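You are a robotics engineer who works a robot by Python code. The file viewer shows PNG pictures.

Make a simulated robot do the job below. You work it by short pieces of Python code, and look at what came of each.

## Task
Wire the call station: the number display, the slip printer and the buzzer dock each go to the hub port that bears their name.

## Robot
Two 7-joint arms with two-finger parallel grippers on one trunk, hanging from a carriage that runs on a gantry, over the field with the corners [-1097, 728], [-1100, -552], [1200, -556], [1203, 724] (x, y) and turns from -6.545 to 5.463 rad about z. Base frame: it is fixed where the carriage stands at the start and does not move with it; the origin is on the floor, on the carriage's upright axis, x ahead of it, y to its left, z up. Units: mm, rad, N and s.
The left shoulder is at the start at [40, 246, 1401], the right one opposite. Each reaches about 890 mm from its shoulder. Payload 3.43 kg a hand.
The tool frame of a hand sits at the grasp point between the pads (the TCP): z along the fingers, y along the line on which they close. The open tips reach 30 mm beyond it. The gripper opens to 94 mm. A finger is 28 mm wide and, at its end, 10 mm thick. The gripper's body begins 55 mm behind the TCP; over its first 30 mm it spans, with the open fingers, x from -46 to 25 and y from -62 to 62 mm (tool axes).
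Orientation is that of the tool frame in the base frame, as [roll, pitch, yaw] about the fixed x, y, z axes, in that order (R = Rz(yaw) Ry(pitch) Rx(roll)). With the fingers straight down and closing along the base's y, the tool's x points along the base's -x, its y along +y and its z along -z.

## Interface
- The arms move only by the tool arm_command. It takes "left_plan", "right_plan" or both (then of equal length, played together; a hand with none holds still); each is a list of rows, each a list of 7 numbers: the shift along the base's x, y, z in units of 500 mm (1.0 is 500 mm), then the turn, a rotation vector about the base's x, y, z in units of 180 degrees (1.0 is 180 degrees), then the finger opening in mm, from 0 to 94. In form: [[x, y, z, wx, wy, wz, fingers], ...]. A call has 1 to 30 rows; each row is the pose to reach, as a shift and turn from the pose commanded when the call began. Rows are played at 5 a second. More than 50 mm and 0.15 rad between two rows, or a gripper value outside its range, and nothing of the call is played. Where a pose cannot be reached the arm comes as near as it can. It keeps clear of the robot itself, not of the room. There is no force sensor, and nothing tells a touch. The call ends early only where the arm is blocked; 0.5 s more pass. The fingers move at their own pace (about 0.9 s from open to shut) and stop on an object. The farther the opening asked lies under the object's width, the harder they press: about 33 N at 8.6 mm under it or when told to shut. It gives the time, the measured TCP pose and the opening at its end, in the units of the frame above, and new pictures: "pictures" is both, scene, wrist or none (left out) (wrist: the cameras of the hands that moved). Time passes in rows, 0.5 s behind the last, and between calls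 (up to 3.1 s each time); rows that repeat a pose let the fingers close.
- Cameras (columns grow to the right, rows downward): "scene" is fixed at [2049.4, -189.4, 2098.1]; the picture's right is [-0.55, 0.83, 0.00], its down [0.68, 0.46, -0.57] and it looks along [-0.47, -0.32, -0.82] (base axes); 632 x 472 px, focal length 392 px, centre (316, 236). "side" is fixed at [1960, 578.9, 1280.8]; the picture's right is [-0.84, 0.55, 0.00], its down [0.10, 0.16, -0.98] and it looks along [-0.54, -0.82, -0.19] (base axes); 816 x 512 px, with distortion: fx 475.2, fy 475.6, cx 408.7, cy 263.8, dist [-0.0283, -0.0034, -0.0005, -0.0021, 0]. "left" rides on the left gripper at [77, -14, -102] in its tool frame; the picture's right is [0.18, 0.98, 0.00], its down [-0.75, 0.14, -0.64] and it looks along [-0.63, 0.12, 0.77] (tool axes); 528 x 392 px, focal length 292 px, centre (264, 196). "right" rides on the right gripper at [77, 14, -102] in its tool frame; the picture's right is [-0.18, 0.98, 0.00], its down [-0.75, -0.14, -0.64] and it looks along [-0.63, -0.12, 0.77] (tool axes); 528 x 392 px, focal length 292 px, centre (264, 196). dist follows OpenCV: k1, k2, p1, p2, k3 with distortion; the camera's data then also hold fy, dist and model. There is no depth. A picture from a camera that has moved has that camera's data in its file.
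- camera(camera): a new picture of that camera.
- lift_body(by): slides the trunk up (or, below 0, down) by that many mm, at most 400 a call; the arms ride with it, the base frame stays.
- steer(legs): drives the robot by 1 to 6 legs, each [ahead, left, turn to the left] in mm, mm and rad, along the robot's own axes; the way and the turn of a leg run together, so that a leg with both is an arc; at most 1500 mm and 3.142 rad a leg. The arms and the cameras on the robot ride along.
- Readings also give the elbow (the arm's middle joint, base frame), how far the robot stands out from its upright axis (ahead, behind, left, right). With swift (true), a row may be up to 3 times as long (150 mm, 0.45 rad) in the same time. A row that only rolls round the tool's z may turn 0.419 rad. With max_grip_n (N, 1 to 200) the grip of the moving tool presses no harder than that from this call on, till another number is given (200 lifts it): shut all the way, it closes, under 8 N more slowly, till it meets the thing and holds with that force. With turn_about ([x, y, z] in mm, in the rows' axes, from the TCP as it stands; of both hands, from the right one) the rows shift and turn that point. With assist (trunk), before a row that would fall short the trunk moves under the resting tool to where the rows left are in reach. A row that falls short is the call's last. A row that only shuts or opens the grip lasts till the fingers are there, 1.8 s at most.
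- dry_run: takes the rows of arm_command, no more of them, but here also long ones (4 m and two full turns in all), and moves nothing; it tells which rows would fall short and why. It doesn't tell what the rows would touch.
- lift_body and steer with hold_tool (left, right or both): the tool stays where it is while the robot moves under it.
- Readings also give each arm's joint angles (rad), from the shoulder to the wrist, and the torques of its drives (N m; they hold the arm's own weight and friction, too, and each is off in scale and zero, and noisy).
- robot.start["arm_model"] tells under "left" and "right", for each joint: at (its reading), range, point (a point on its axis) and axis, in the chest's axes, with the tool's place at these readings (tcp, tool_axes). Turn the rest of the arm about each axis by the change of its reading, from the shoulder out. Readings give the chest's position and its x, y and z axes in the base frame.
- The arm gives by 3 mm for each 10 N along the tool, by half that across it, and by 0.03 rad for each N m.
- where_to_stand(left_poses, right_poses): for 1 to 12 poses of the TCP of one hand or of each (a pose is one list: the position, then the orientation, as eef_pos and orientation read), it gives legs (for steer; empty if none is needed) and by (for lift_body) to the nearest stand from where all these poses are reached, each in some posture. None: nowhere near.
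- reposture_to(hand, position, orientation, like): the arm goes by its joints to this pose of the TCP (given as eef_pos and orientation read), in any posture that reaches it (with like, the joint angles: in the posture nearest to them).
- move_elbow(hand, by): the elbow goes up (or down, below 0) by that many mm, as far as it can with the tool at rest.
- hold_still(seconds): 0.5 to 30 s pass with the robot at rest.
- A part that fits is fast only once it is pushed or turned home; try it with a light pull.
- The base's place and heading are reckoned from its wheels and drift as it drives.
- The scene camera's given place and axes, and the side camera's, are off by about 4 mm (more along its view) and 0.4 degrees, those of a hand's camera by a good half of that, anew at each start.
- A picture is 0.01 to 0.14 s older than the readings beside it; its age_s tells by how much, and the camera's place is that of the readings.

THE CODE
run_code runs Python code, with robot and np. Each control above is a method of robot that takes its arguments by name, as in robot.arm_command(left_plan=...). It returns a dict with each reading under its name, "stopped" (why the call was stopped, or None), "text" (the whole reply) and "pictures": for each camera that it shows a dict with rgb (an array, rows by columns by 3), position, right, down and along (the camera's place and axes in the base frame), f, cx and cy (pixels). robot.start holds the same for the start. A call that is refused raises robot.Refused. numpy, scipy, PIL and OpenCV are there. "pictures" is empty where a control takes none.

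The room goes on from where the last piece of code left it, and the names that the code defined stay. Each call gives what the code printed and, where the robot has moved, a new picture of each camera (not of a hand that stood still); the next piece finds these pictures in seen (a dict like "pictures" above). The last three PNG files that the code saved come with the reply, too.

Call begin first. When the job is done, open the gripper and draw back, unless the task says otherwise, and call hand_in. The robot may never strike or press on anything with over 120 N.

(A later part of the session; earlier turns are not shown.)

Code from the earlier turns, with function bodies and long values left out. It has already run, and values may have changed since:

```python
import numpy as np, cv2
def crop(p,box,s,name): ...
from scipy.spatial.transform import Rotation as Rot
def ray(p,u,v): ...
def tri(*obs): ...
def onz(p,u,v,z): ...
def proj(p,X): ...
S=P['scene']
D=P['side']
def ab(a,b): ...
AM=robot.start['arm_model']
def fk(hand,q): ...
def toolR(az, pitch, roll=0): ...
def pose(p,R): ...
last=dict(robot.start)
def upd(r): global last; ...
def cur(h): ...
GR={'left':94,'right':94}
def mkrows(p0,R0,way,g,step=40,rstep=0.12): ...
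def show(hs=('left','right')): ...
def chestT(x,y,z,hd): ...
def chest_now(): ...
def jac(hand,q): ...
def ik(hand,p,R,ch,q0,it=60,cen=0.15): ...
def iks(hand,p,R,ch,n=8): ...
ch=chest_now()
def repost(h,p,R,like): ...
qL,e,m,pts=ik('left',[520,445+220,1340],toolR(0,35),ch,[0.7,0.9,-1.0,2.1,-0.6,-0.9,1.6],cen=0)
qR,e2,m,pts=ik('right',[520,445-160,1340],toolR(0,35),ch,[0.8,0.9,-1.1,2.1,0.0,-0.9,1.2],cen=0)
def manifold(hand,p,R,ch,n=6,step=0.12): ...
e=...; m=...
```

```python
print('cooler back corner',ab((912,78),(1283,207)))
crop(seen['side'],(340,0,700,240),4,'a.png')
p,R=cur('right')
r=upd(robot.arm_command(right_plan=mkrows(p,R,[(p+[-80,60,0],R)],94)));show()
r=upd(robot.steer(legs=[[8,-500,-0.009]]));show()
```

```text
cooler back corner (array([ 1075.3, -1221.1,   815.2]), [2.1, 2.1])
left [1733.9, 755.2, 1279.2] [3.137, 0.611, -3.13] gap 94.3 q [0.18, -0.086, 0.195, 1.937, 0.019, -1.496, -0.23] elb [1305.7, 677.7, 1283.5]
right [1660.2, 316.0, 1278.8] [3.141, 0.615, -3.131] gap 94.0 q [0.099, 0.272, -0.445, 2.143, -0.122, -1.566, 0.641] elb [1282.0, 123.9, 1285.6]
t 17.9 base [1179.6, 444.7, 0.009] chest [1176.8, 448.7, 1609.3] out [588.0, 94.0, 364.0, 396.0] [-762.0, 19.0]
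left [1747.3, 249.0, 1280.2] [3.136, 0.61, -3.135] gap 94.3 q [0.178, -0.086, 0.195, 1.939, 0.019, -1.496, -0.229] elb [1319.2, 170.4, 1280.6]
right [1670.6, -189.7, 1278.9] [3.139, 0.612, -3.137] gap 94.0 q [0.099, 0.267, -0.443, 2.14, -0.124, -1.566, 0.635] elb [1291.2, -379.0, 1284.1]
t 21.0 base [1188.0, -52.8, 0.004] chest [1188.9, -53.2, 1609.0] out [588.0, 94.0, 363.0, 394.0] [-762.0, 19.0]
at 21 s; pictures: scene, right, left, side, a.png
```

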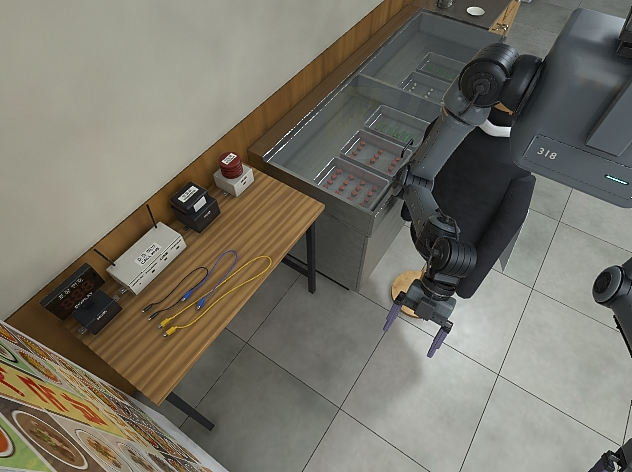

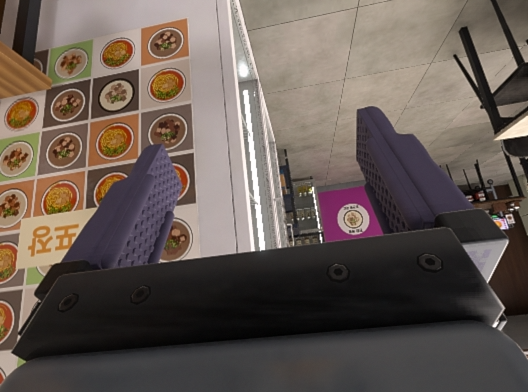

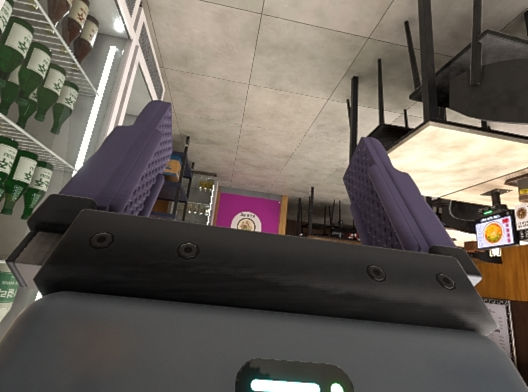

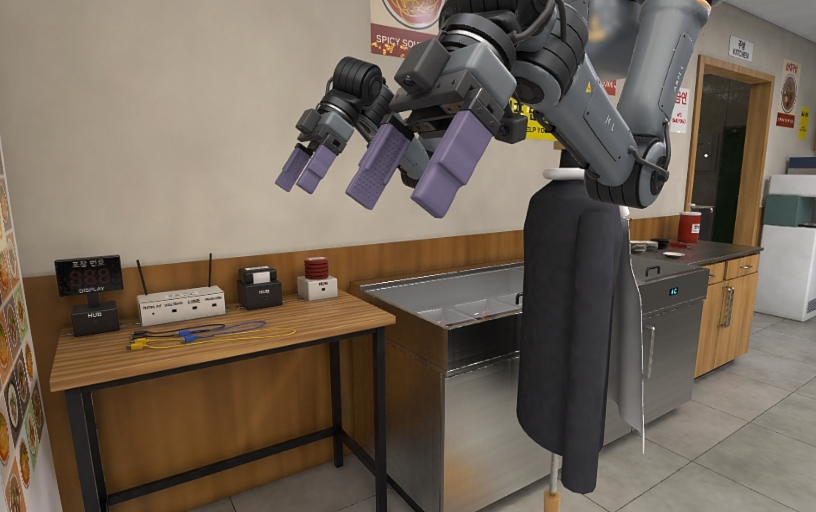

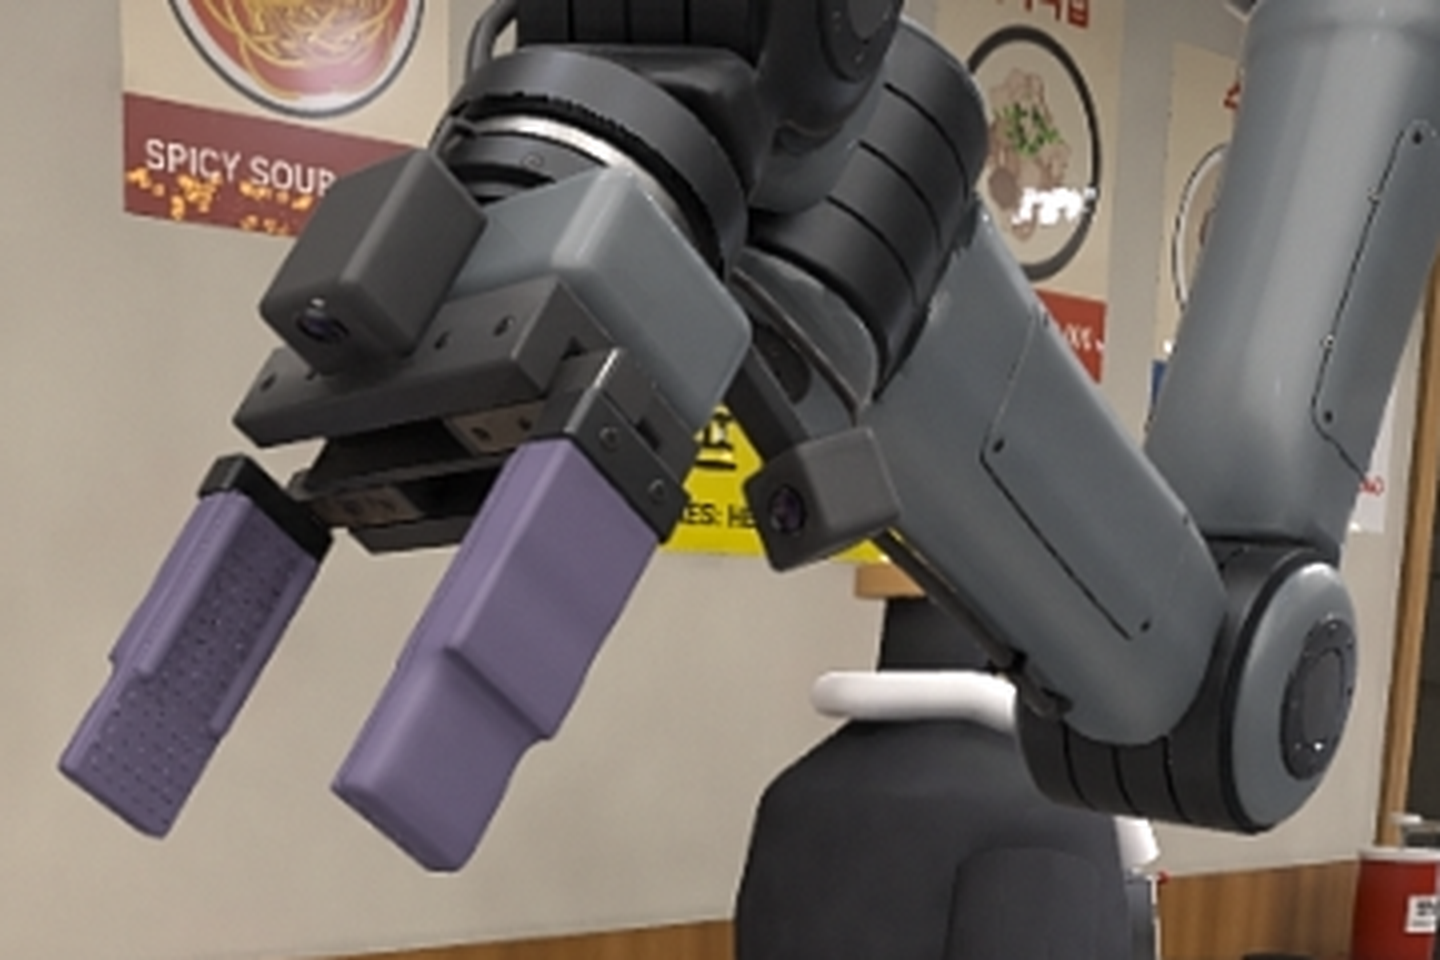

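```python
r=upd(robot.steer(legs=[[8,-490,0]]));show()
r=upd(robot.steer(legs=[[0,0,-1.0]]));show()
```

```text
left [1756.1, -237.5, 1280.4] [3.137, 0.611, 3.14] gap 94.3 q [0.178, -0.086, 0.195, 1.939, 0.019, -1.496, -0.229] elb [1327.4, -311.8, 1278.4]
right [1678.0, -674.8, 1279.0] [3.139, 0.614, 3.139] gap 94.0 q [0.099, 0.267, -0.443, 2.14, -0.124, -1.566, 0.635] elb [1295.0, -857.0, 1284.5]
t 24.1 base [1196.0, -533.4, -0.006] chest [1195.4, -534.9, 1609.2] out [588.0, 94.0, 363.0, 394.0] [-762.0, 19.0]
left [1755.1, -836.3, 1280.3] [3.137, 0.611, 2.154] gap 94.3 q [0.178, -0.086, 0.194, 1.939, 0.019, -1.496, -0.229] elb [1454.1, -523.5, 1283.2]
right [1346.4, -1013.0, 1277.9] [3.137, 0.612, 2.154] gap 94.0 q [0.099, 0.267, -0.443, 2.14, -0.124, -1.566, 0.635] elb [983.3, -795.5, 1283.5]
t 27.0 base [1196.8, -533.3, -0.984] chest [1195.4, -534.9, 1609.2] out [588.0, 94.0, 364.0, 394.0] [-762.0, 19.0]
at 27 s; pictures: scene, right, left, side
```

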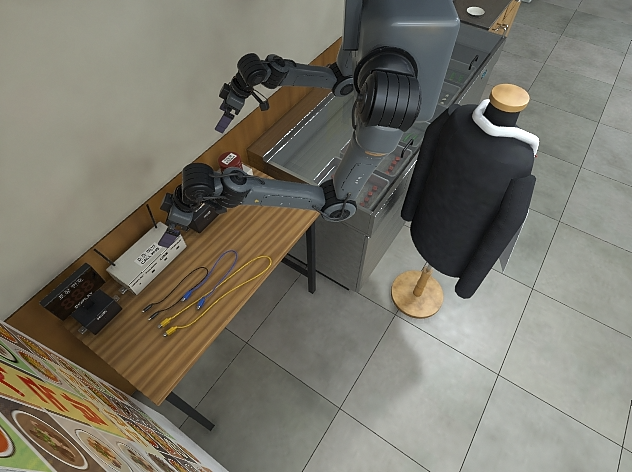

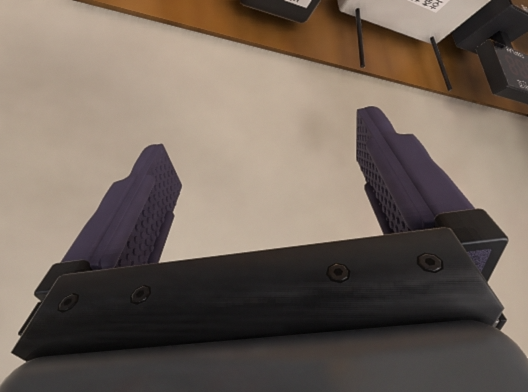

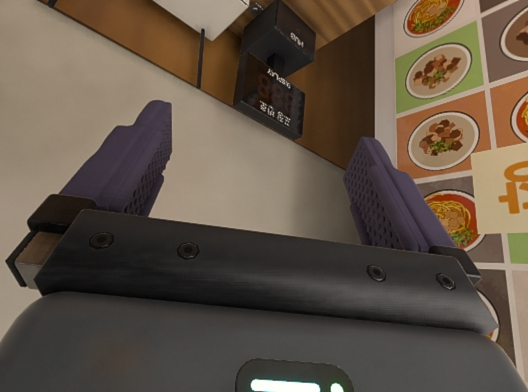

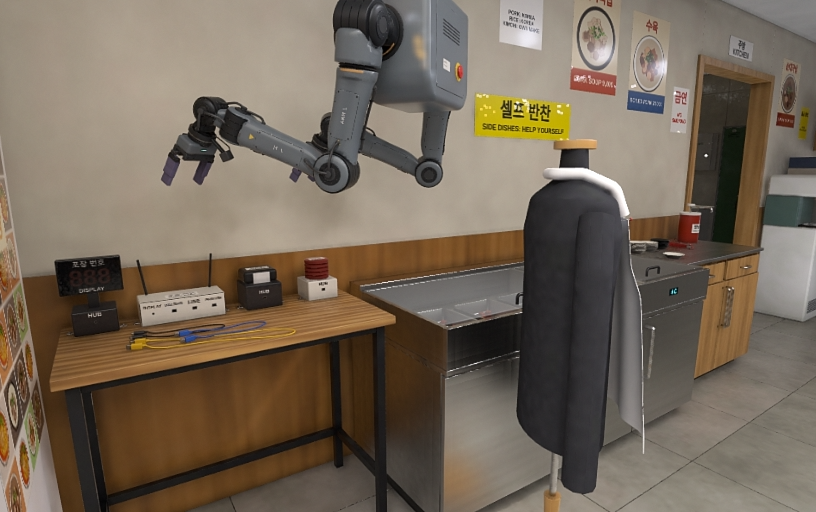

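```python
hd=last['robot x, y, heading'][2]
d=np.array([1199-1196.8,-553+533.3]);c,s=np.cos(hd),np.sin(hd)
r=upd(robot.steer(legs=[[float(c*d[0]+s*d[1]),float(-s*d[0]+c*d[1]),0],[0,0,-1.484-hd]]));show()
```

```text
left [1538.9, -1088.8, 1279.4] [3.137, 0.611, 1.647] gap 94.3 q [0.178, -0.086, 0.194, 1.939, 0.019, -1.496, -0.229] elb [1429.8, -665.4, 1281.6]
right [1097.2, -1044.8, 1279.5] [3.139, 0.612, 1.643] gap 94.0 q [0.099, 0.267, -0.443, 2.14, -0.124, -1.566, 0.635] elb [882.4, -675.8, 1282.5]
t 29.3 base [1197.0, -552.2, -1.502] chest [1198.4, -554.2, 1608.5] out [588.0, 94.0, 364.0, 394.0] [-762.0, 19.0]
at 29 s; pictures: scene, right, left, side
```

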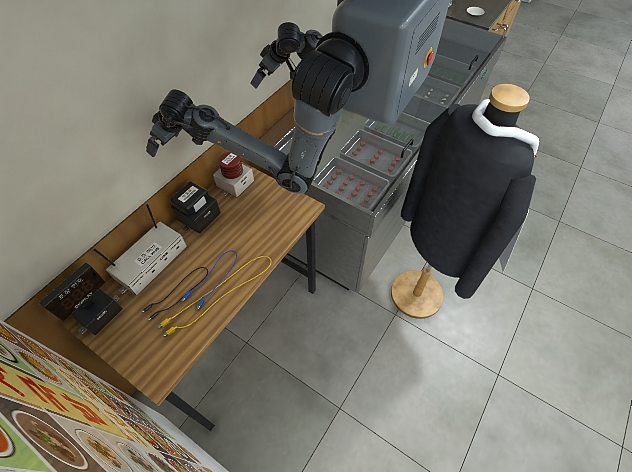

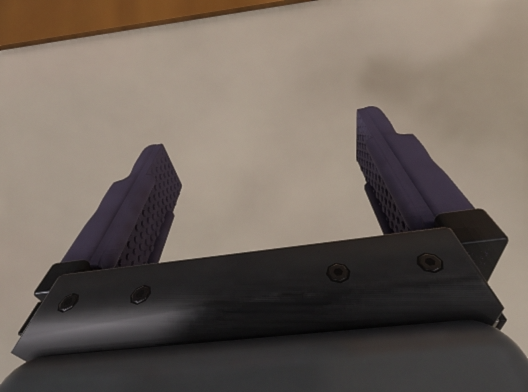

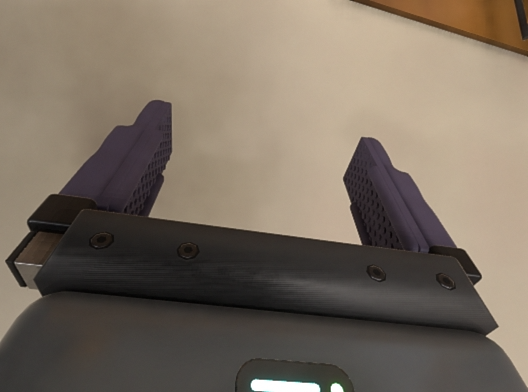

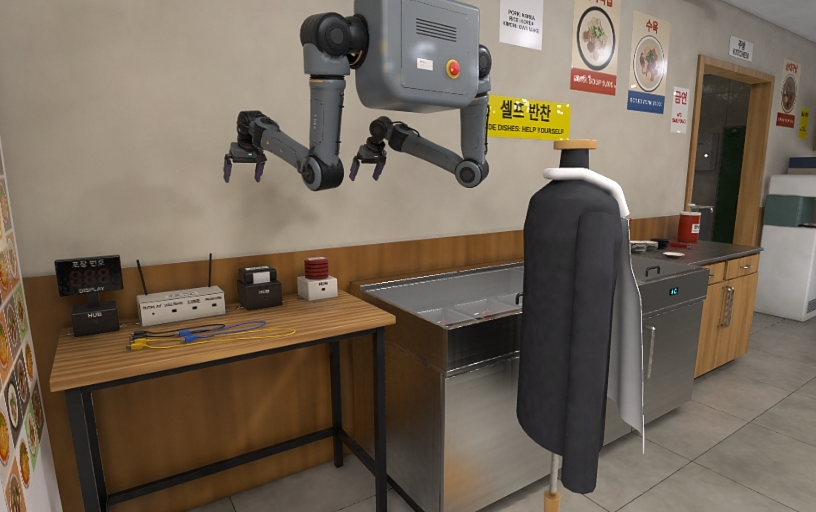

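```python
for uv,z in[((428,128),1150),((452,105),1230),((402,215),490),((533,178),1150),((512,180),1150)]: print(uv,onz(S,*uv,z))
ax=np.array([865,-267.])
for uv in[(524,230),(519,400),(530,200)]:
    o,d=ray(D,*uv);d2=d[:2]/np.linalg.norm(d[:2]);s=(ax-o[:2])@d2;q=o[:2]+s*d2;print(uv,q.round(),np.linalg.norm(q-ax).round(),(o[2]+s*d[2]/np.linalg.norm(d[:2])).round())
print('cooler handle',tri((S,407,143),(D,519,294)))
c,C=chest_now();print('Rshoulder',c+C@[40,-246,0])
ch2=(c-[0,0,300],C)
for h,p,R,q0 in(('left',[1600,-900,1020],toolR(-60,10),last['left_joint angles']),('right',[1150,-950,1100],toolR(-45,35),last['right_joint angles'])):
    q,e,m,pts=ik(h,p,R,ch2,q0);print(h,q.round(2),round(e,1),round(m,2),pts[3].round())
```

```text
(428, 128) [ 881.3 -478.9 1150. ]
(452, 105) [ 821.7 -435.3 1230. ]
(402, 215) [ 767.3 -508.6  490. ]
(533, 178) [ 917.4  -89.4 1150. ]
(512, 180) [ 964.3 -143.8 1150. ]
(524, 230) [ 950. -359.] 126.0 1119.0
(519, 400) [ 943. -352.] 116.0 598.0
(530, 200) [ 941. -350.] 113.0 1203.0
cooler handle (array([ 671.2, -614. ,  843.1]), [13.1, 13.1])
Rshoulder [ 955.9196 -611.808  1608.4754]
left [ 0.01  0.17  0.26  2.32  0.21 -2.01  0.04] 70.1 0.0 [1513. -605.  976.]
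right [ 0.2   0.14 -0.6   2.46  0.68 -2.01 -0.61] 1.5 0.0 [ 931. -708.  983.]
at 29 s; pictures: none, as the robot has not moved
```

```python
r=upd(robot.lift_body(by=-200));show()
LOG=[]
def play(h,rows,pics='wrist',**kw):
    out=None
    for i in range(0,len(rows),30):
        assert i==0,'too many rows'
        out=upd(robot.arm_command(**{h+'_plan':rows[i:i+30]},pictures=pics,**kw))
    return out
def go(h,way,g=None,step=40,rstep=0.12,pics='wrist',check=True,hold=0,**kw):
    if g is None:g=GR[h]
    rows=mkrows(*cur(h),way,g,step,rstep);rows+= [rows[-1]]*hold
    if check:
        t=robot.dry_run(**{h+'_plan':rows})['text']
        if 'every row is in reach' not in t: print('DRY:',t);raise RuntimeError('not in reach')
    GR[h]=g
    r=play(h,rows,pics,**kw)
    p,R=cur(h);e=np.linalg.norm(p-way[-1][0]);ea=np.linalg.norm(Rot.from_matrix(R@way[-1][1].T).as_rotvec())
    print(h,'at',p,'err %.1f mm %.3f rad'%(e,ea),'gap',last[h+'_finger_gap'],'q',last[h+'_joint angles'],'elb',last[h+'_elbow'])
    return snap(h,r) if pics in('wrist','both') else r
def snap(h,r=None):
    if r is None or h not in r['pictures']: r=upd(robot.camera(camera=h))
    p=dict(r['pictures'][h]);p['tcp'],p['R']=cur(h);p['q']=np.array(last[h+'_joint angles']);p['hand']=h;p['chest']=chest_now();p['id']=len(LOG);LOG.append(p);return p
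def big(p,name='a.png',s=2.5,box=None):
    if box is None: box=(0,0,528,392)
    crop(p,box,s,name)
v1=go('left',[([1700,-900,1050],toolR(-45,5))])
big(v1)
```

```text
left [1539.1, -1088.7, 1079.6] [3.136, 0.614, 1.645] gap 94.3 q [0.176, -0.087, 0.206, 1.937, -0.033, -1.492, -0.188] elb [1431.8, -665.7, 1084.7]
right [1096.1, -1042.3, 1079.6] [3.138, 0.614, 1.64] gap 94.0 q [0.099, 0.272, -0.447, 2.14, -0.112, -1.562, 0.63] elb [881.5, -675.0, 1084.0]
t 32.3 base [1196.9, -552.2, -1.502] chest [1197.9, -553.4, 1410.8] out [587.0, 94.0, 363.0, 396.0] [-562.0, 219.0]
DRY: left hand would fall short: row 4, 5, 6, 7, 8 (row 4: the arm would meet the robot's body; short by 11.0 mm and 0.035 rad; another posture of the arm reaches the last pose; with assist the robot looks for a place from which the rows are in reach)
Traceback (most recent call last):
  File "code14", line 27, in <module>
    v1=go('left',[([1700,-900,1050],toolR(-45,5))])
  File "code14", line 15, in go
    if 'every row is in reach' not in t: print('DRY:',t);raise RuntimeError('not in reach')
                                                         ^^^^^^^^^^^^^^^^^^^^^^^^^^^^^^^^^^
RuntimeError: not in reach
at 32 s; pictures: scene, right, left, side
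```

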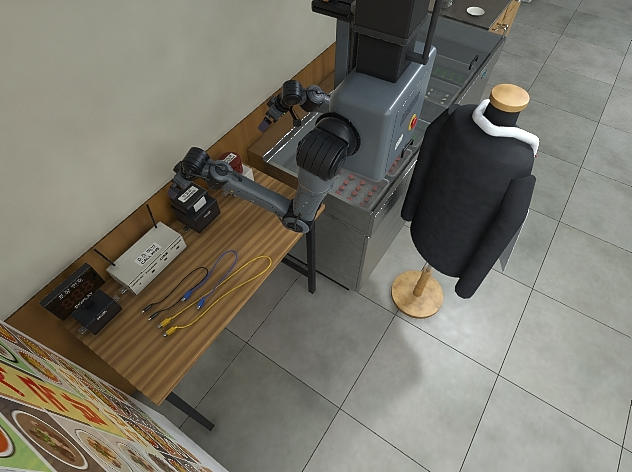

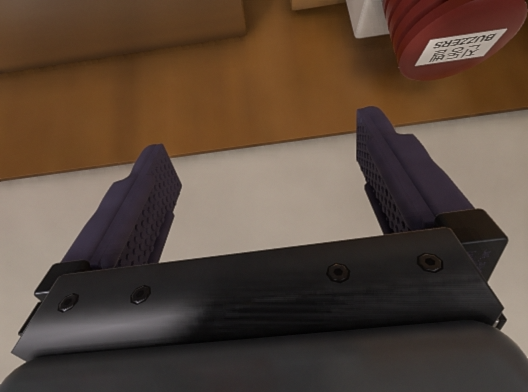

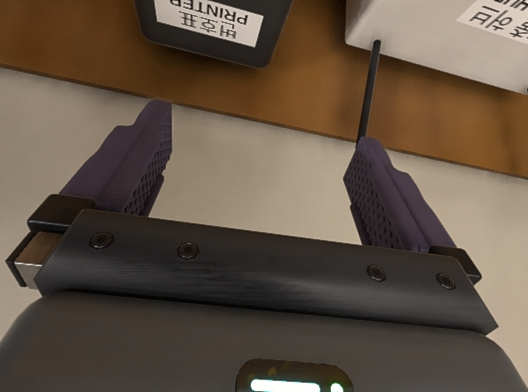

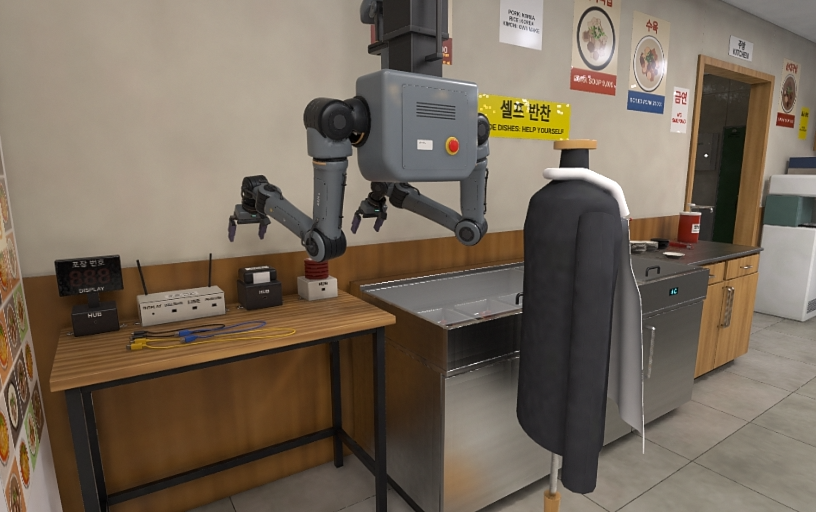

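```python
c,C=chest_now()
def scan(h,p,R,z,k=6,n=6):
    M=manifold(h,p,R,(np.array([c[0],c[1],z]),C),n=n)
    M=sorted(M,key=lambda o:o[2][2])
    if not M: print('  none');return M
    for i in np.unique(np.linspace(0,len(M)-1,k).astype(int)):
        q,m,e=M[i];print('  ',q.round(2),round(m,2),e.round())
    return M
for nm,p,R,z in[('look',[1700,-900,1000],toolR(-45,5),1410),('blu',[1773,-867,825],toolR(0,20),1330),('blk',[1895,-1013,825],toolR(0,20),1280),('hubP',[1659,-1055,860],toolR(-90,20),1330),('prn',[1490,-1055,860],toolR(-90,20),1330),('buz',[1260,-1055,860],toolR(-90,20),1330),('hubD',[1846,-1055,860],toolR(-90,20),1280)]:
    print(nm);scan('left',p,R,z)
```

```text
look
   [ 0.05  0.03  0.6   1.92 -0.04 -1.9   0.15] 0.11 [1478. -617. 1074.]
   [-0.01  0.15  0.44  1.91  0.35 -1.9  -0.05] 0.1 [1511. -597. 1077.]
   [ 0.23 -0.12  0.89  1.89 -0.71 -1.94  0.5 ] 0.07 [1437. -672. 1084.]
   [ 0.33 -0.16  1.02  1.86 -0.98 -1.99  0.63] 0.02 [1426. -703. 1095.]
   [ 1.58 -0.19  2.06  1.85  1.04 -0.19 -2.48] 0.21 [1434. -916. 1399.]
   [ 1.95  0.15  2.53  1.91  0.48  0.01 -2.76] 0.03 [1536. -888. 1511.]
blu
   [ 0.08  0.13  0.38  1.54  1.31 -1.34 -0.2 ] 0.16 [1505. -627.  999.]
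   [ 0.23 -0.02  0.6   1.53  1.36 -1.14 -0.49] 0.11 [1463. -676. 1005.]
   [-0.12  0.37  0.5   1.62 -0.94 -1.46  1.98] 0.53 [1583. -555. 1019.]
   [ 0.73 -0.29  1.34  1.59  1.1  -0.64 -0.98] 0.12 [1397. -808. 1086.]
   [ 0.71  1.28 -1.31  1.6  -1.05 -0.58 -2.97] 0.03 [1767. -642. 1238.]
   [ 1.59  1.14 -2.51  1.64 -0.8  -0.37 -2.7 ] 0.06 [1756. -714. 1307.]
blk
   [ 0.45  0.47  0.3   0.99  0.2  -1.4   0.83] 0.61 [1619. -720. 1025.]
   [ 0.61  0.37  0.39  0.85  0.81 -1.25  0.17] 0.65 [1593. -768. 1041.]
   [ 0.86  0.27  0.82  0.68  1.1  -0.8  -0.38] 0.36 [1575. -825. 1088.]
   [ 1.1   0.23  1.43  0.7   1.07 -0.25 -0.81] 0.39 [1573. -858. 1138.]
   [ 1.1   0.92 -1.42  0.69 -1.09 -0.33  2.79] 0.21 [1712. -764. 1181.]
   [ 1.56  0.37  2.54  0.98  0.32  0.4  -1.81] 0.03 [1608. -874. 1249.]
hubP
   [ 0.27 -0.02  0.59  1.51 -0.38 -1.44 -0.28] 0.38 [1465. -690. 1010.]
   [ 0.27  0.16  0.52  1.42 -1.   -1.34  0.4 ] 0.47 [1524. -686. 1018.]
   [ 0.27  0.53  0.1   1.36 -1.21 -0.97  1.  ] 0.26 [1626. -671. 1058.]
   [ 0.93 -0.32  1.29  1.37  1.19 -0.87 -2.37] 0.08 [1386. -851. 1140.]
   [ 0.99  1.07 -1.45  1.46 -0.8  -0.29  1.73] 0.67 [1740. -716. 1230.]
   [ 1.67  0.89 -2.53  1.51 -0.4  -0.08  2.14] 0.03 [1714. -785. 1327.]
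prn
   [ 0.08 -0.03  0.08  1.7  -0.12 -1.43 -0.04] 0.37 [1442. -634.  995.]
   [ 0.1  -0.09  0.04  1.69  0.41 -1.42 -0.53] 0.31 [1420. -642.  997.]
   [ 0.19 -0.22  0.08  1.62  0.96 -1.36 -1.13] 0.19 [1383. -673. 1010.]
   [ 0.38  0.56 -0.44  1.58 -1.19 -0.99  1.56] 0.27 [1623. -698. 1066.]
   [ 1.01  0.84 -1.47  1.63 -0.93 -0.57  2.06] 0.54 [1691. -772. 1199.]
   [ 1.66  0.58 -2.49  1.68 -0.5  -0.3   2.52] 0.07 [1638. -857. 1332.]
buz
   [ 0.24  0.01 -0.67  1.56  0.35 -1.44  0.25] 0.41 [1437. -680. 1006.]
   [ 0.23 -0.08 -0.67  1.51  0.77 -1.4  -0.17] 0.32 [1407. -679. 1008.]
   [ 0.33  0.09 -0.61  1.53 -0.6  -1.42  1.14] 0.49 [1469. -708. 1017.]
   [ 0.51  0.16 -0.74  1.44 -1.09 -1.29  1.74] 0.37 [1492. -759. 1047.]
   [ 0.99  0.28 -1.43  1.43 -1.17 -0.82  2.39] 0.3 [1530. -852. 1150.]
   [ 1.54  0.07 -2.27  1.5  -0.8  -0.33  2.93] 0.07 [1471. -914. 1298.]
hubD
   [ 0.57  0.26  0.84  1.12 -0.23 -1.48 -0.71] 0.53 [1570. -758. 1021.]
   [ 0.67  0.22  0.79  1.08  0.56 -1.45 -1.44] 0.55 [1557. -787. 1037.]
   [ 0.55  0.71  0.27  0.83 -1.21 -0.9   0.56] 0.26 [1685. -716. 1082.]
   [ 1.11  0.23  1.36  0.82  1.22 -0.82 -2.45] 0.25 [1572. -861. 1143.]
   [ 1.36  0.28  1.87  0.87  1.14 -0.33 -2.81] 0.2 [1592. -874. 1204.]
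   [ 1.68  1.04 -2.5   1.1  -0.44  0.33  1.82] 0.07 [1742. -743. 1274.]
at 32 s; pictures: none, as the robot has not moved
```

```python
v1=go('left',[([1640,-1000,1010],toolR(-70,28)),([1760,-930,930],toolR(-20,8))])
big(v1)
```

```text
left at [1758.7 -931.6  930.3] err 2.1 mm 0.005 rad gap 94.3 q [0.106, 0.18, 0.466, 1.567, 0.374, -1.642, 0.298] elb [1523.1, -633.5, 1085.1]
at 35 s; pictures: scene, left, side, a.png
```

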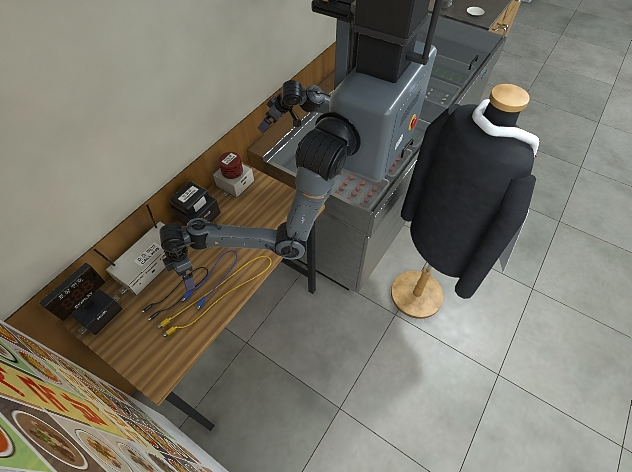

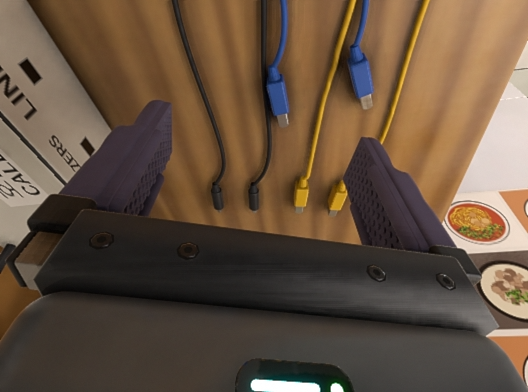

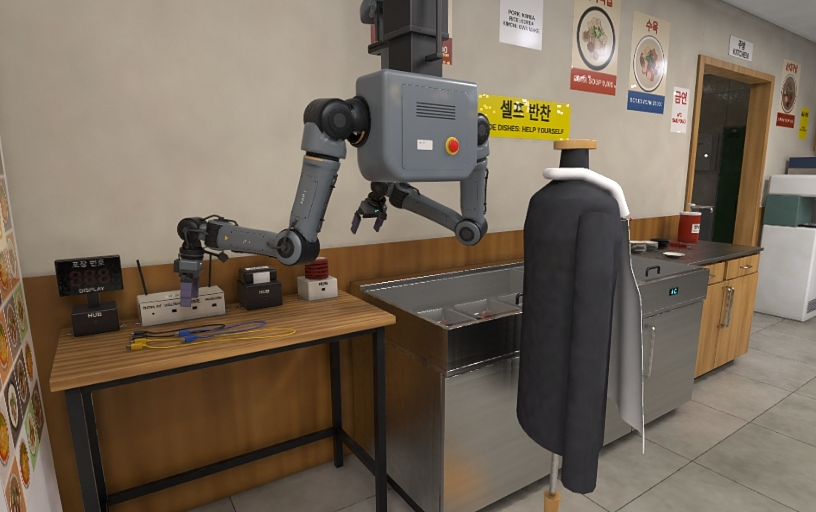

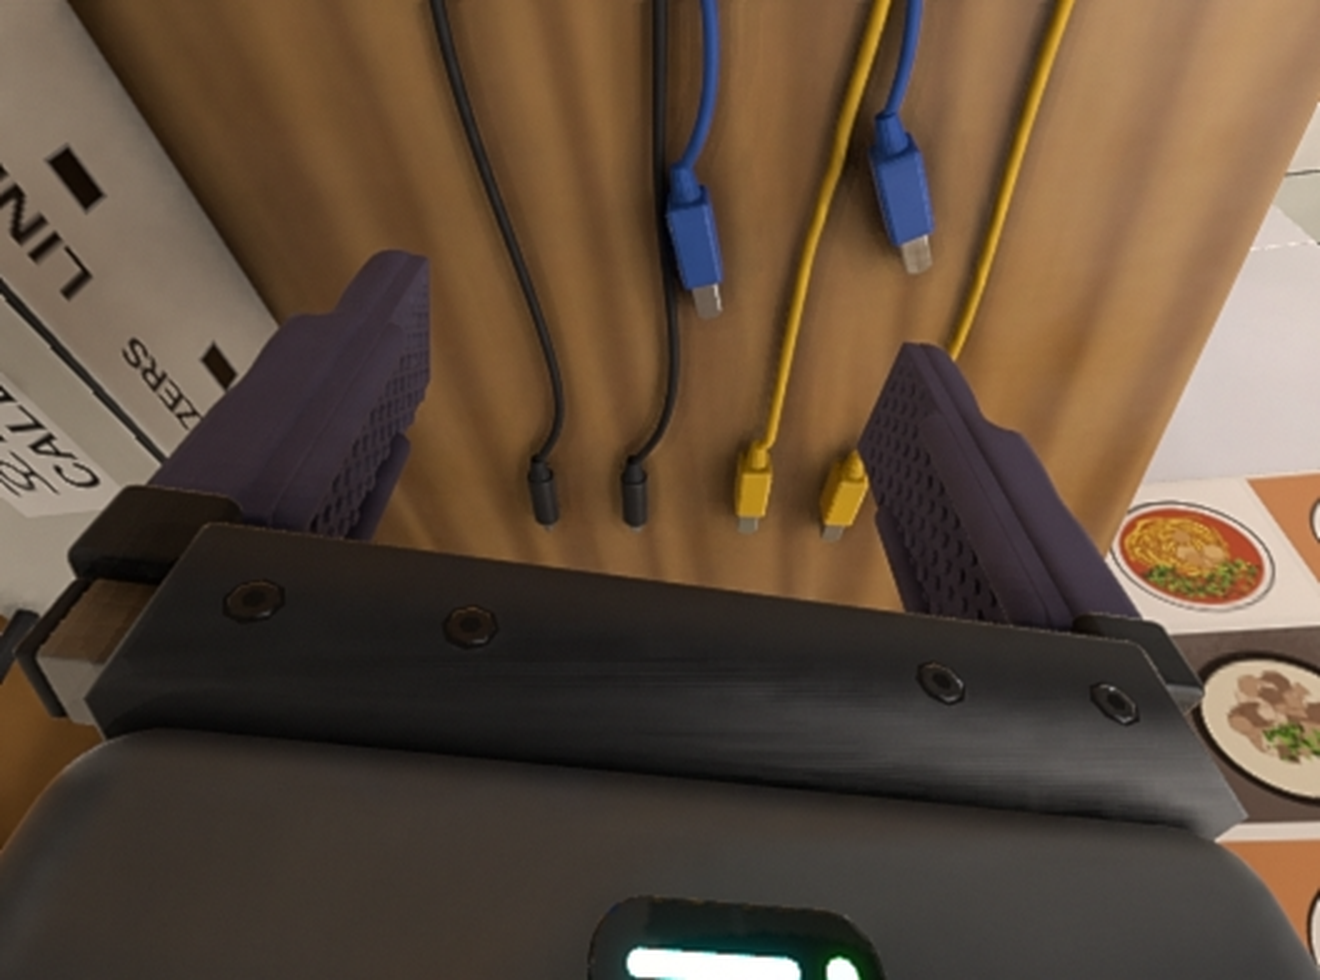

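```python
v2=go('left',[([1800,-900,862],toolR(0,10))])
v3=go('left',[([1760,-960,885],toolR(-45,15)),([1690,-1010,875],toolR(-90,20))])
v4=go('left',[([1812,-1010,875],toolR(-90,20))])
big(v2,'a.png',4,(130,0,430,200));big(v3,'b.png');big(v4,'c.png')
```

```text
left at [1800.4 -898.6  862.1] err 1.5 mm 0.005 rad gap 94.3 q [0.136, 0.173, 0.552, 1.34, 0.482, -1.428, 0.447] elb [1529.6, -640.3, 1089.4]
left at [ 1693.  -1010.2   873.9] err 3.2 mm 0.006 rad gap 94.3 q [0.208, -0.01, 0.714, 1.408, -0.389, -1.293, -0.398] elb [1471.2, -666.0, 1079.7]
left at [ 1810.4 -1008.5   875.3] err 2.2 mm 0.006 rad gap 94.3 q [0.367, 0.222, 0.853, 1.072, -0.457, -1.232, -0.503] elb [1553.0, -703.6, 1113.2]
at 42 s; pictures: scene, left, side, a.png, b.png, c.png
```

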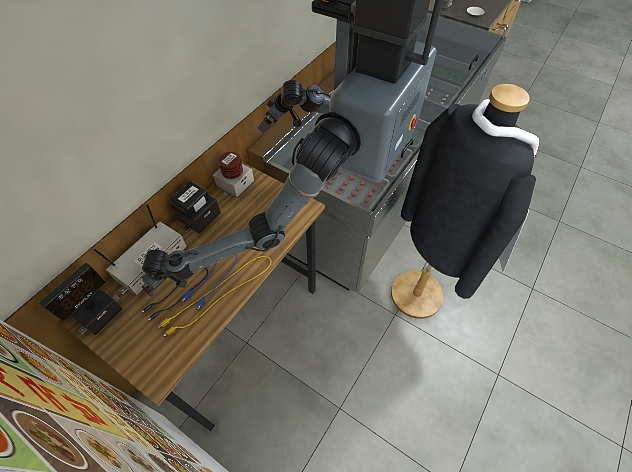

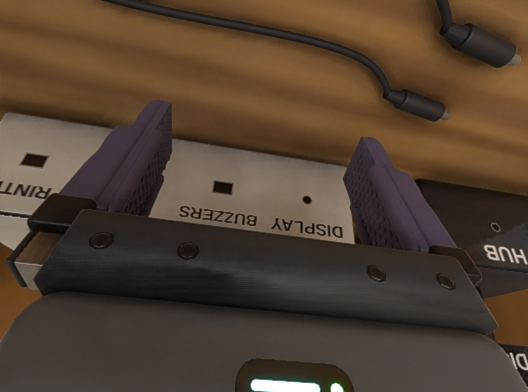

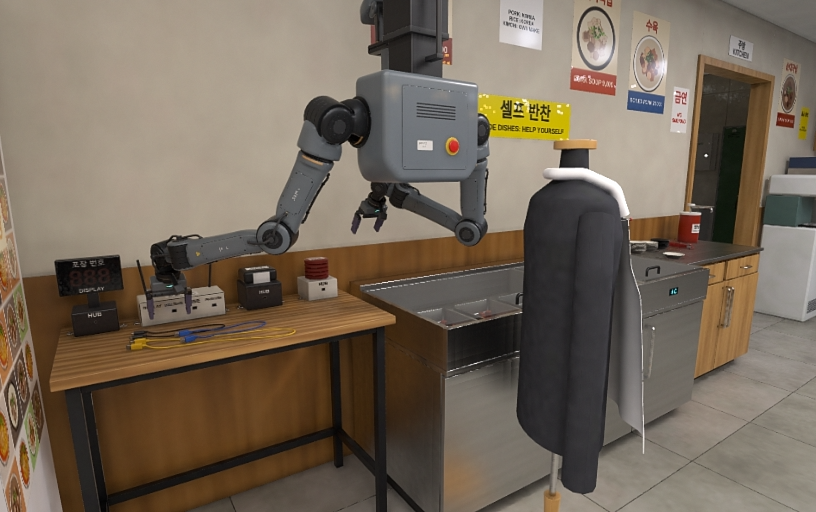

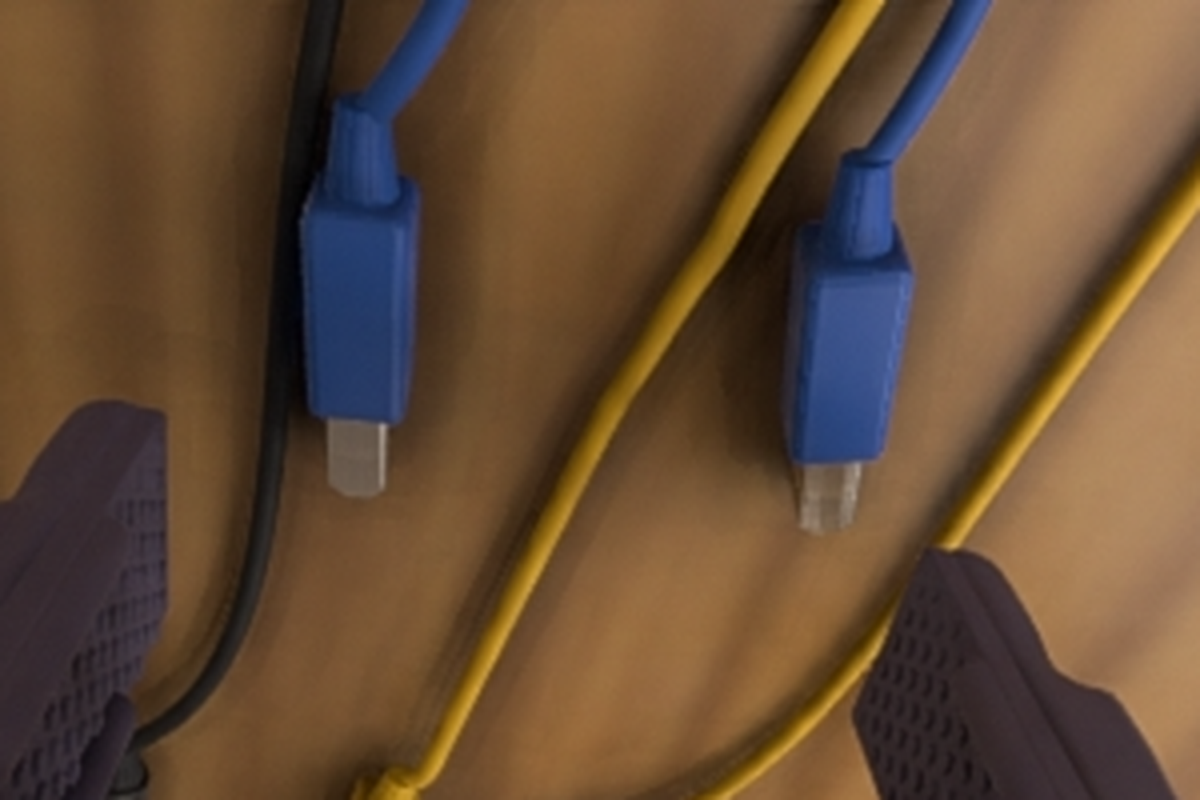

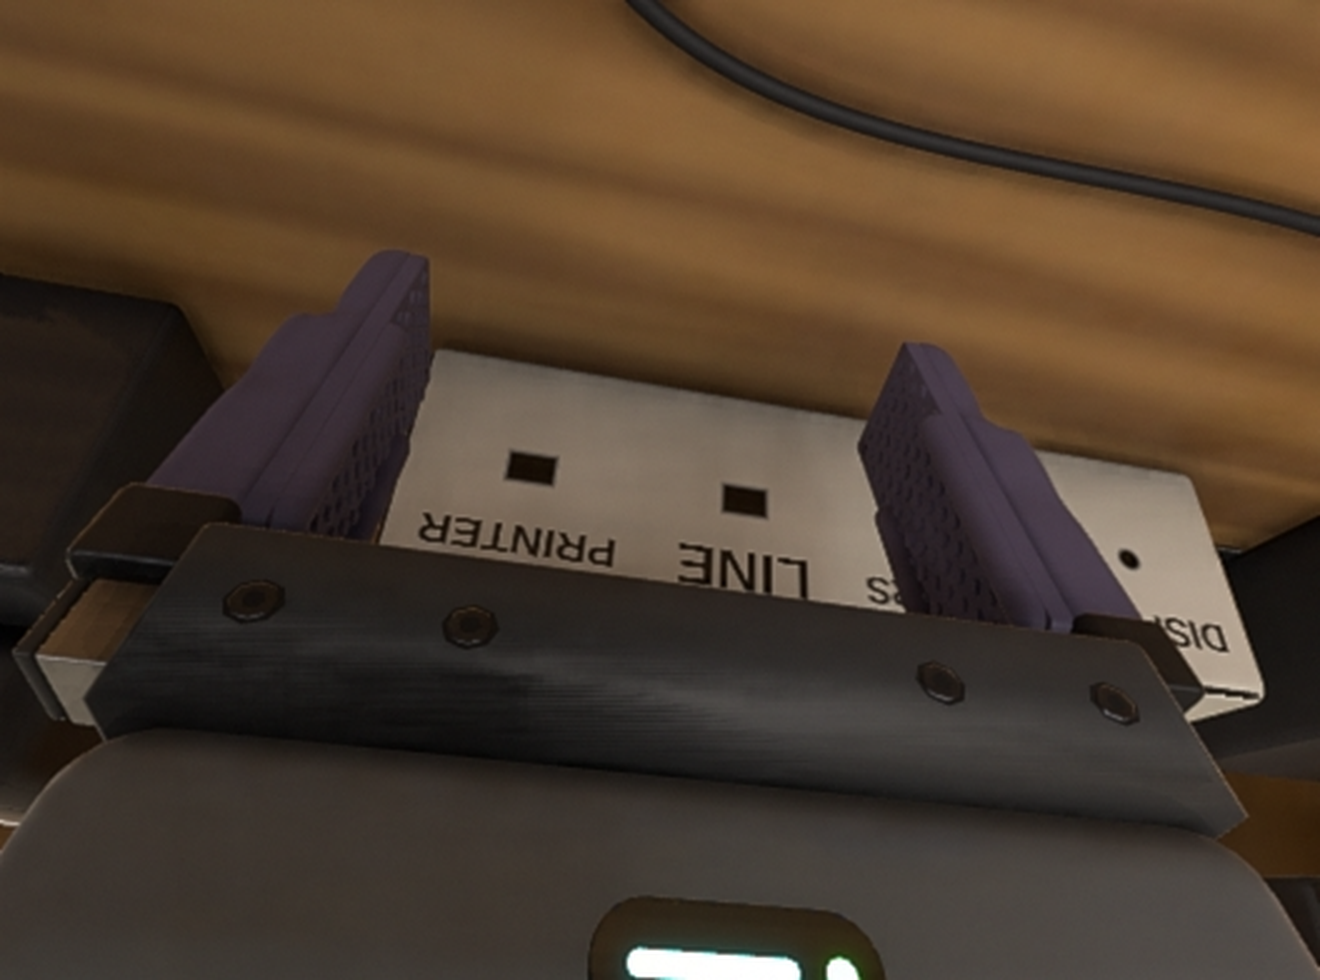

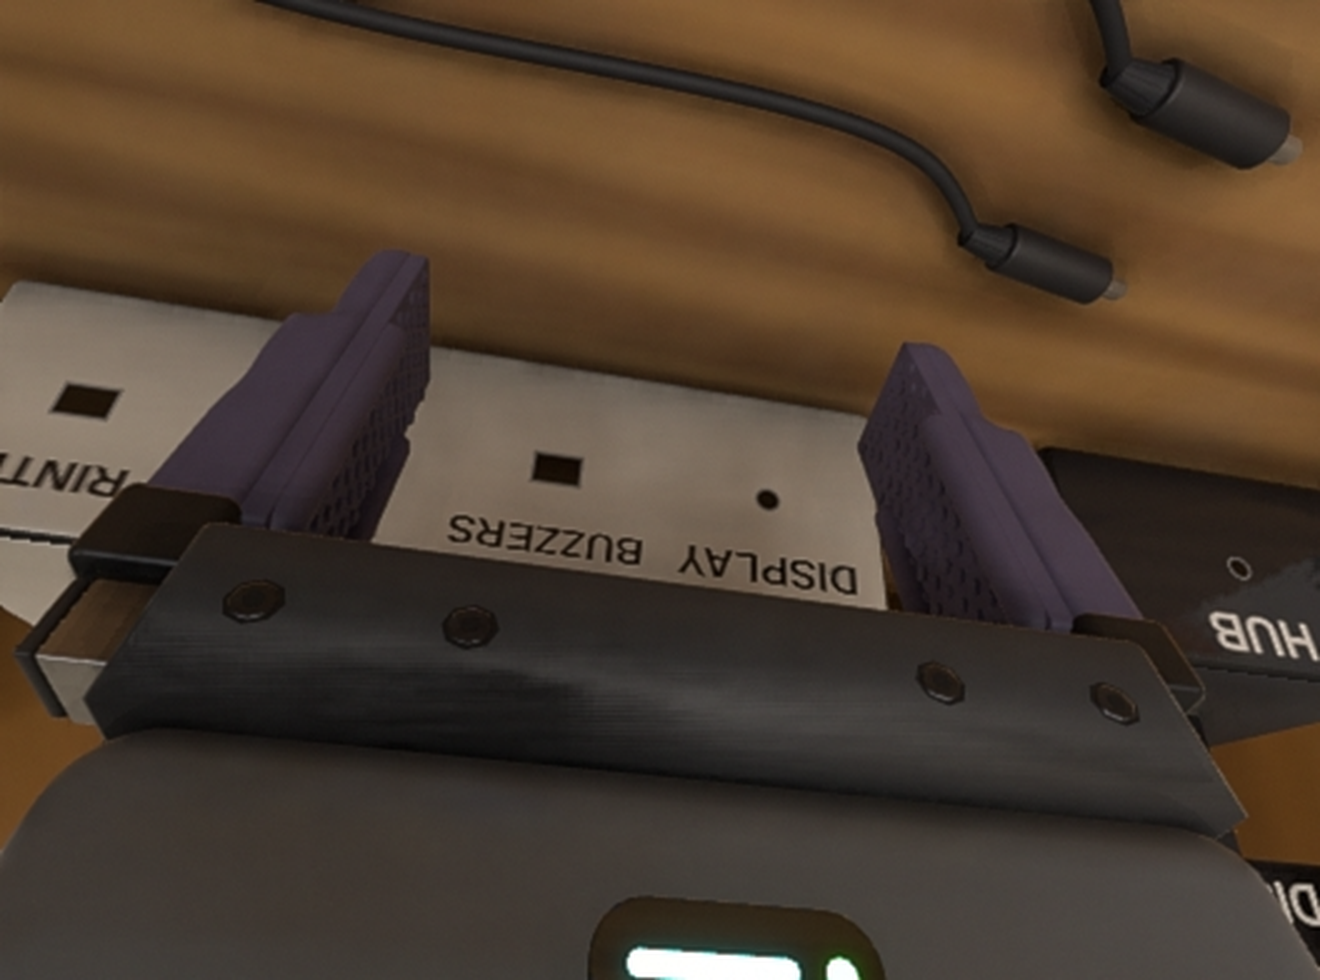

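```python
np.set_printoptions(suppress=True,linewidth=160)
for p in LOG:
    Rc=np.array([p['right'],p['down'],p['along']]).T
    cc,CC=p['chest'];pf,Rf,_,_=fk('left',p['q'])
    print(p['id'],'cam in tool',(p['R'].T@(p['position']-p['tcp'])).round(2),np.degrees(Rot.from_matrix(p['R'].T@Rc).as_euler('xyz')).round(2),'fk-tcp',(CC@pf+cc-p['tcp']).round(1),cc,p['f'],p['cx'],p['cy'])
print(robot.camera(camera='left')['text'])
big(v3,'a.png',10,(185,160,325,225));big(v4,'b.png',10,(380,10,528,130))
```

```text
0 cam in tool [  76.23  -13.09 -101.29] [-40.06  -0.    79.34] fk-tcp [-0.   1.3 -0.6] [1197.8 -553.4 1410.7] 292.1 264.0 196.0
1 cam in tool [  75.16  -14.66 -102.36] [-39.87   0.05  79.45] fk-tcp [ 0.1 -0.3  0.3] [1197.9 -553.4 1410.7] 292.1 264.0 196.0
2 cam in tool [  77.41  -13.91 -102.26] [-40.04   0.16  79.36] fk-tcp [-0.4  0.7 -0. ] [1197.4 -552.7 1409.8] 292.1 264.0 196.0
3 cam in tool [  76.41  -13.91 -102.08] [-39.95  -0.03  79.34] fk-tcp [-1.1 -1.4  1. ] [1197.1 -552.6 1409.8] 292.1 264.0 196.0
taken
at 42 s; pictures: a.png, b.png
```

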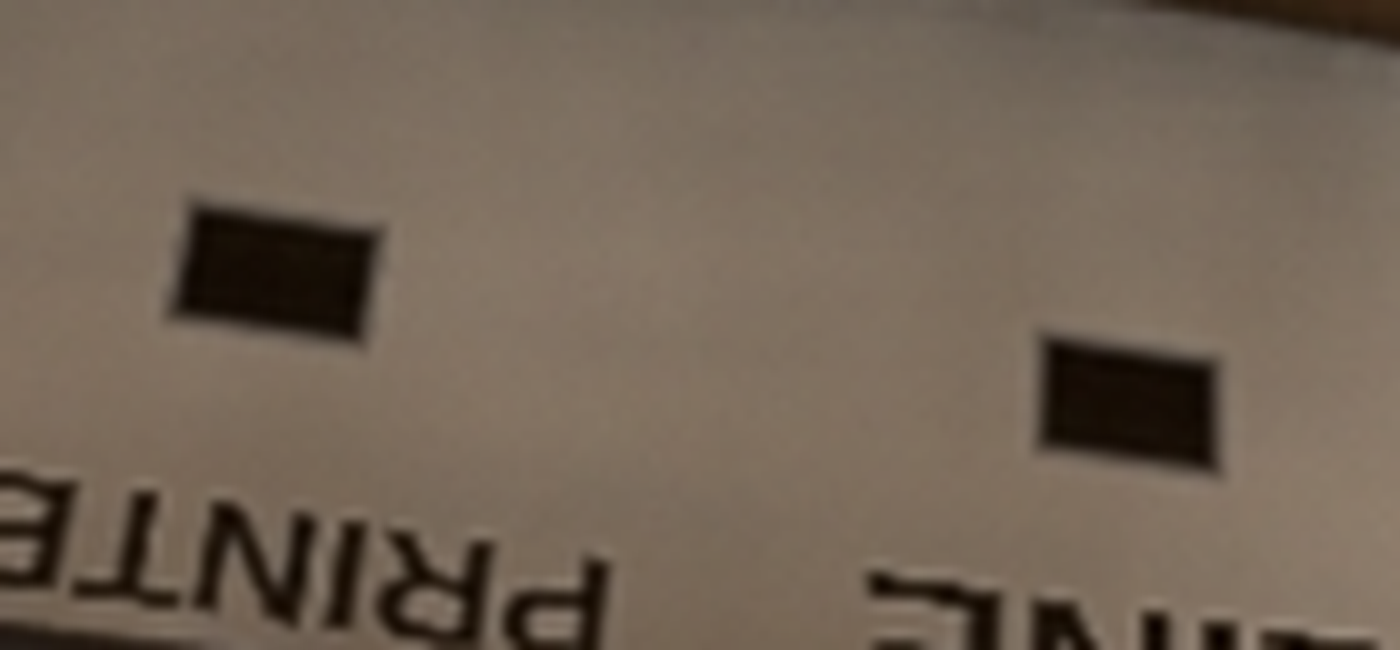

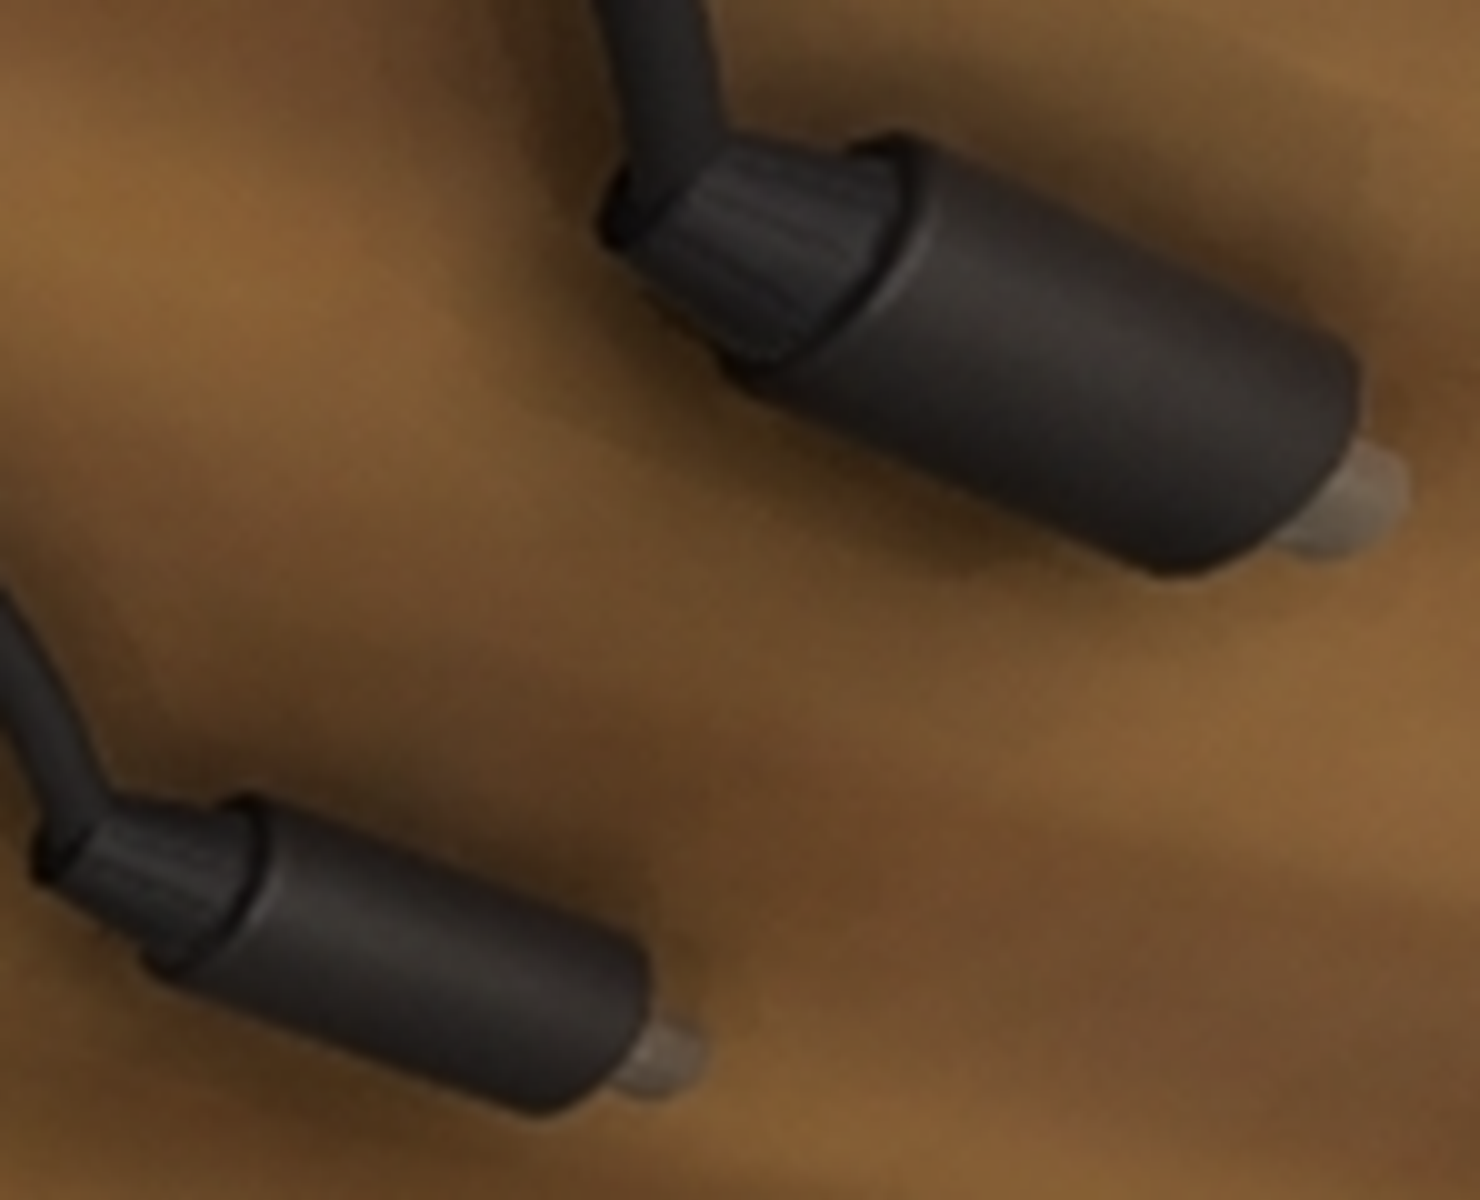

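```python
v5=go('left',[([1800,-940,880],toolR(-90,25)),([1790,-872,856],toolR(-90,25))])
v6=go('left',[([1780,-890,870],toolR(-135,25))])
v7=go('left',[([1770,-900,858],toolR(-175,25))])
big(v5,'a.png',4,(110,0,440,230));big(v6,'b.png',4,(110,0,440,230));big(v7,'c.png',4,(110,0,440,230))
```

```text
left at [1789.1 -873.8  856.7] err 2.1 mm 0.002 rad gap 94.3 q [0.237, -0.021, 1.316, 1.421, -0.799, -1.299, -0.599] elb [1475.5, -659.4, 1081.9]
left at [1780.3 -890.2  870.8] err 0.9 mm 0.004 rad gap 94.3 q [0.436, 0.202, 1.464, 1.058, -1.253, -1.658, -0.993] elb [1556.2, -708.1, 1112.4]
left at [1770.2 -899.4  857.7] err 0.7 mm 0.005 rad gap 94.3 q [0.457, 0.403, 1.183, 0.667, -1.199, -1.679, -1.478] elb [1615.0, -706.0, 1143.4]
at 46 s; pictures: scene, left, side, a.png, b.png, c.png
```

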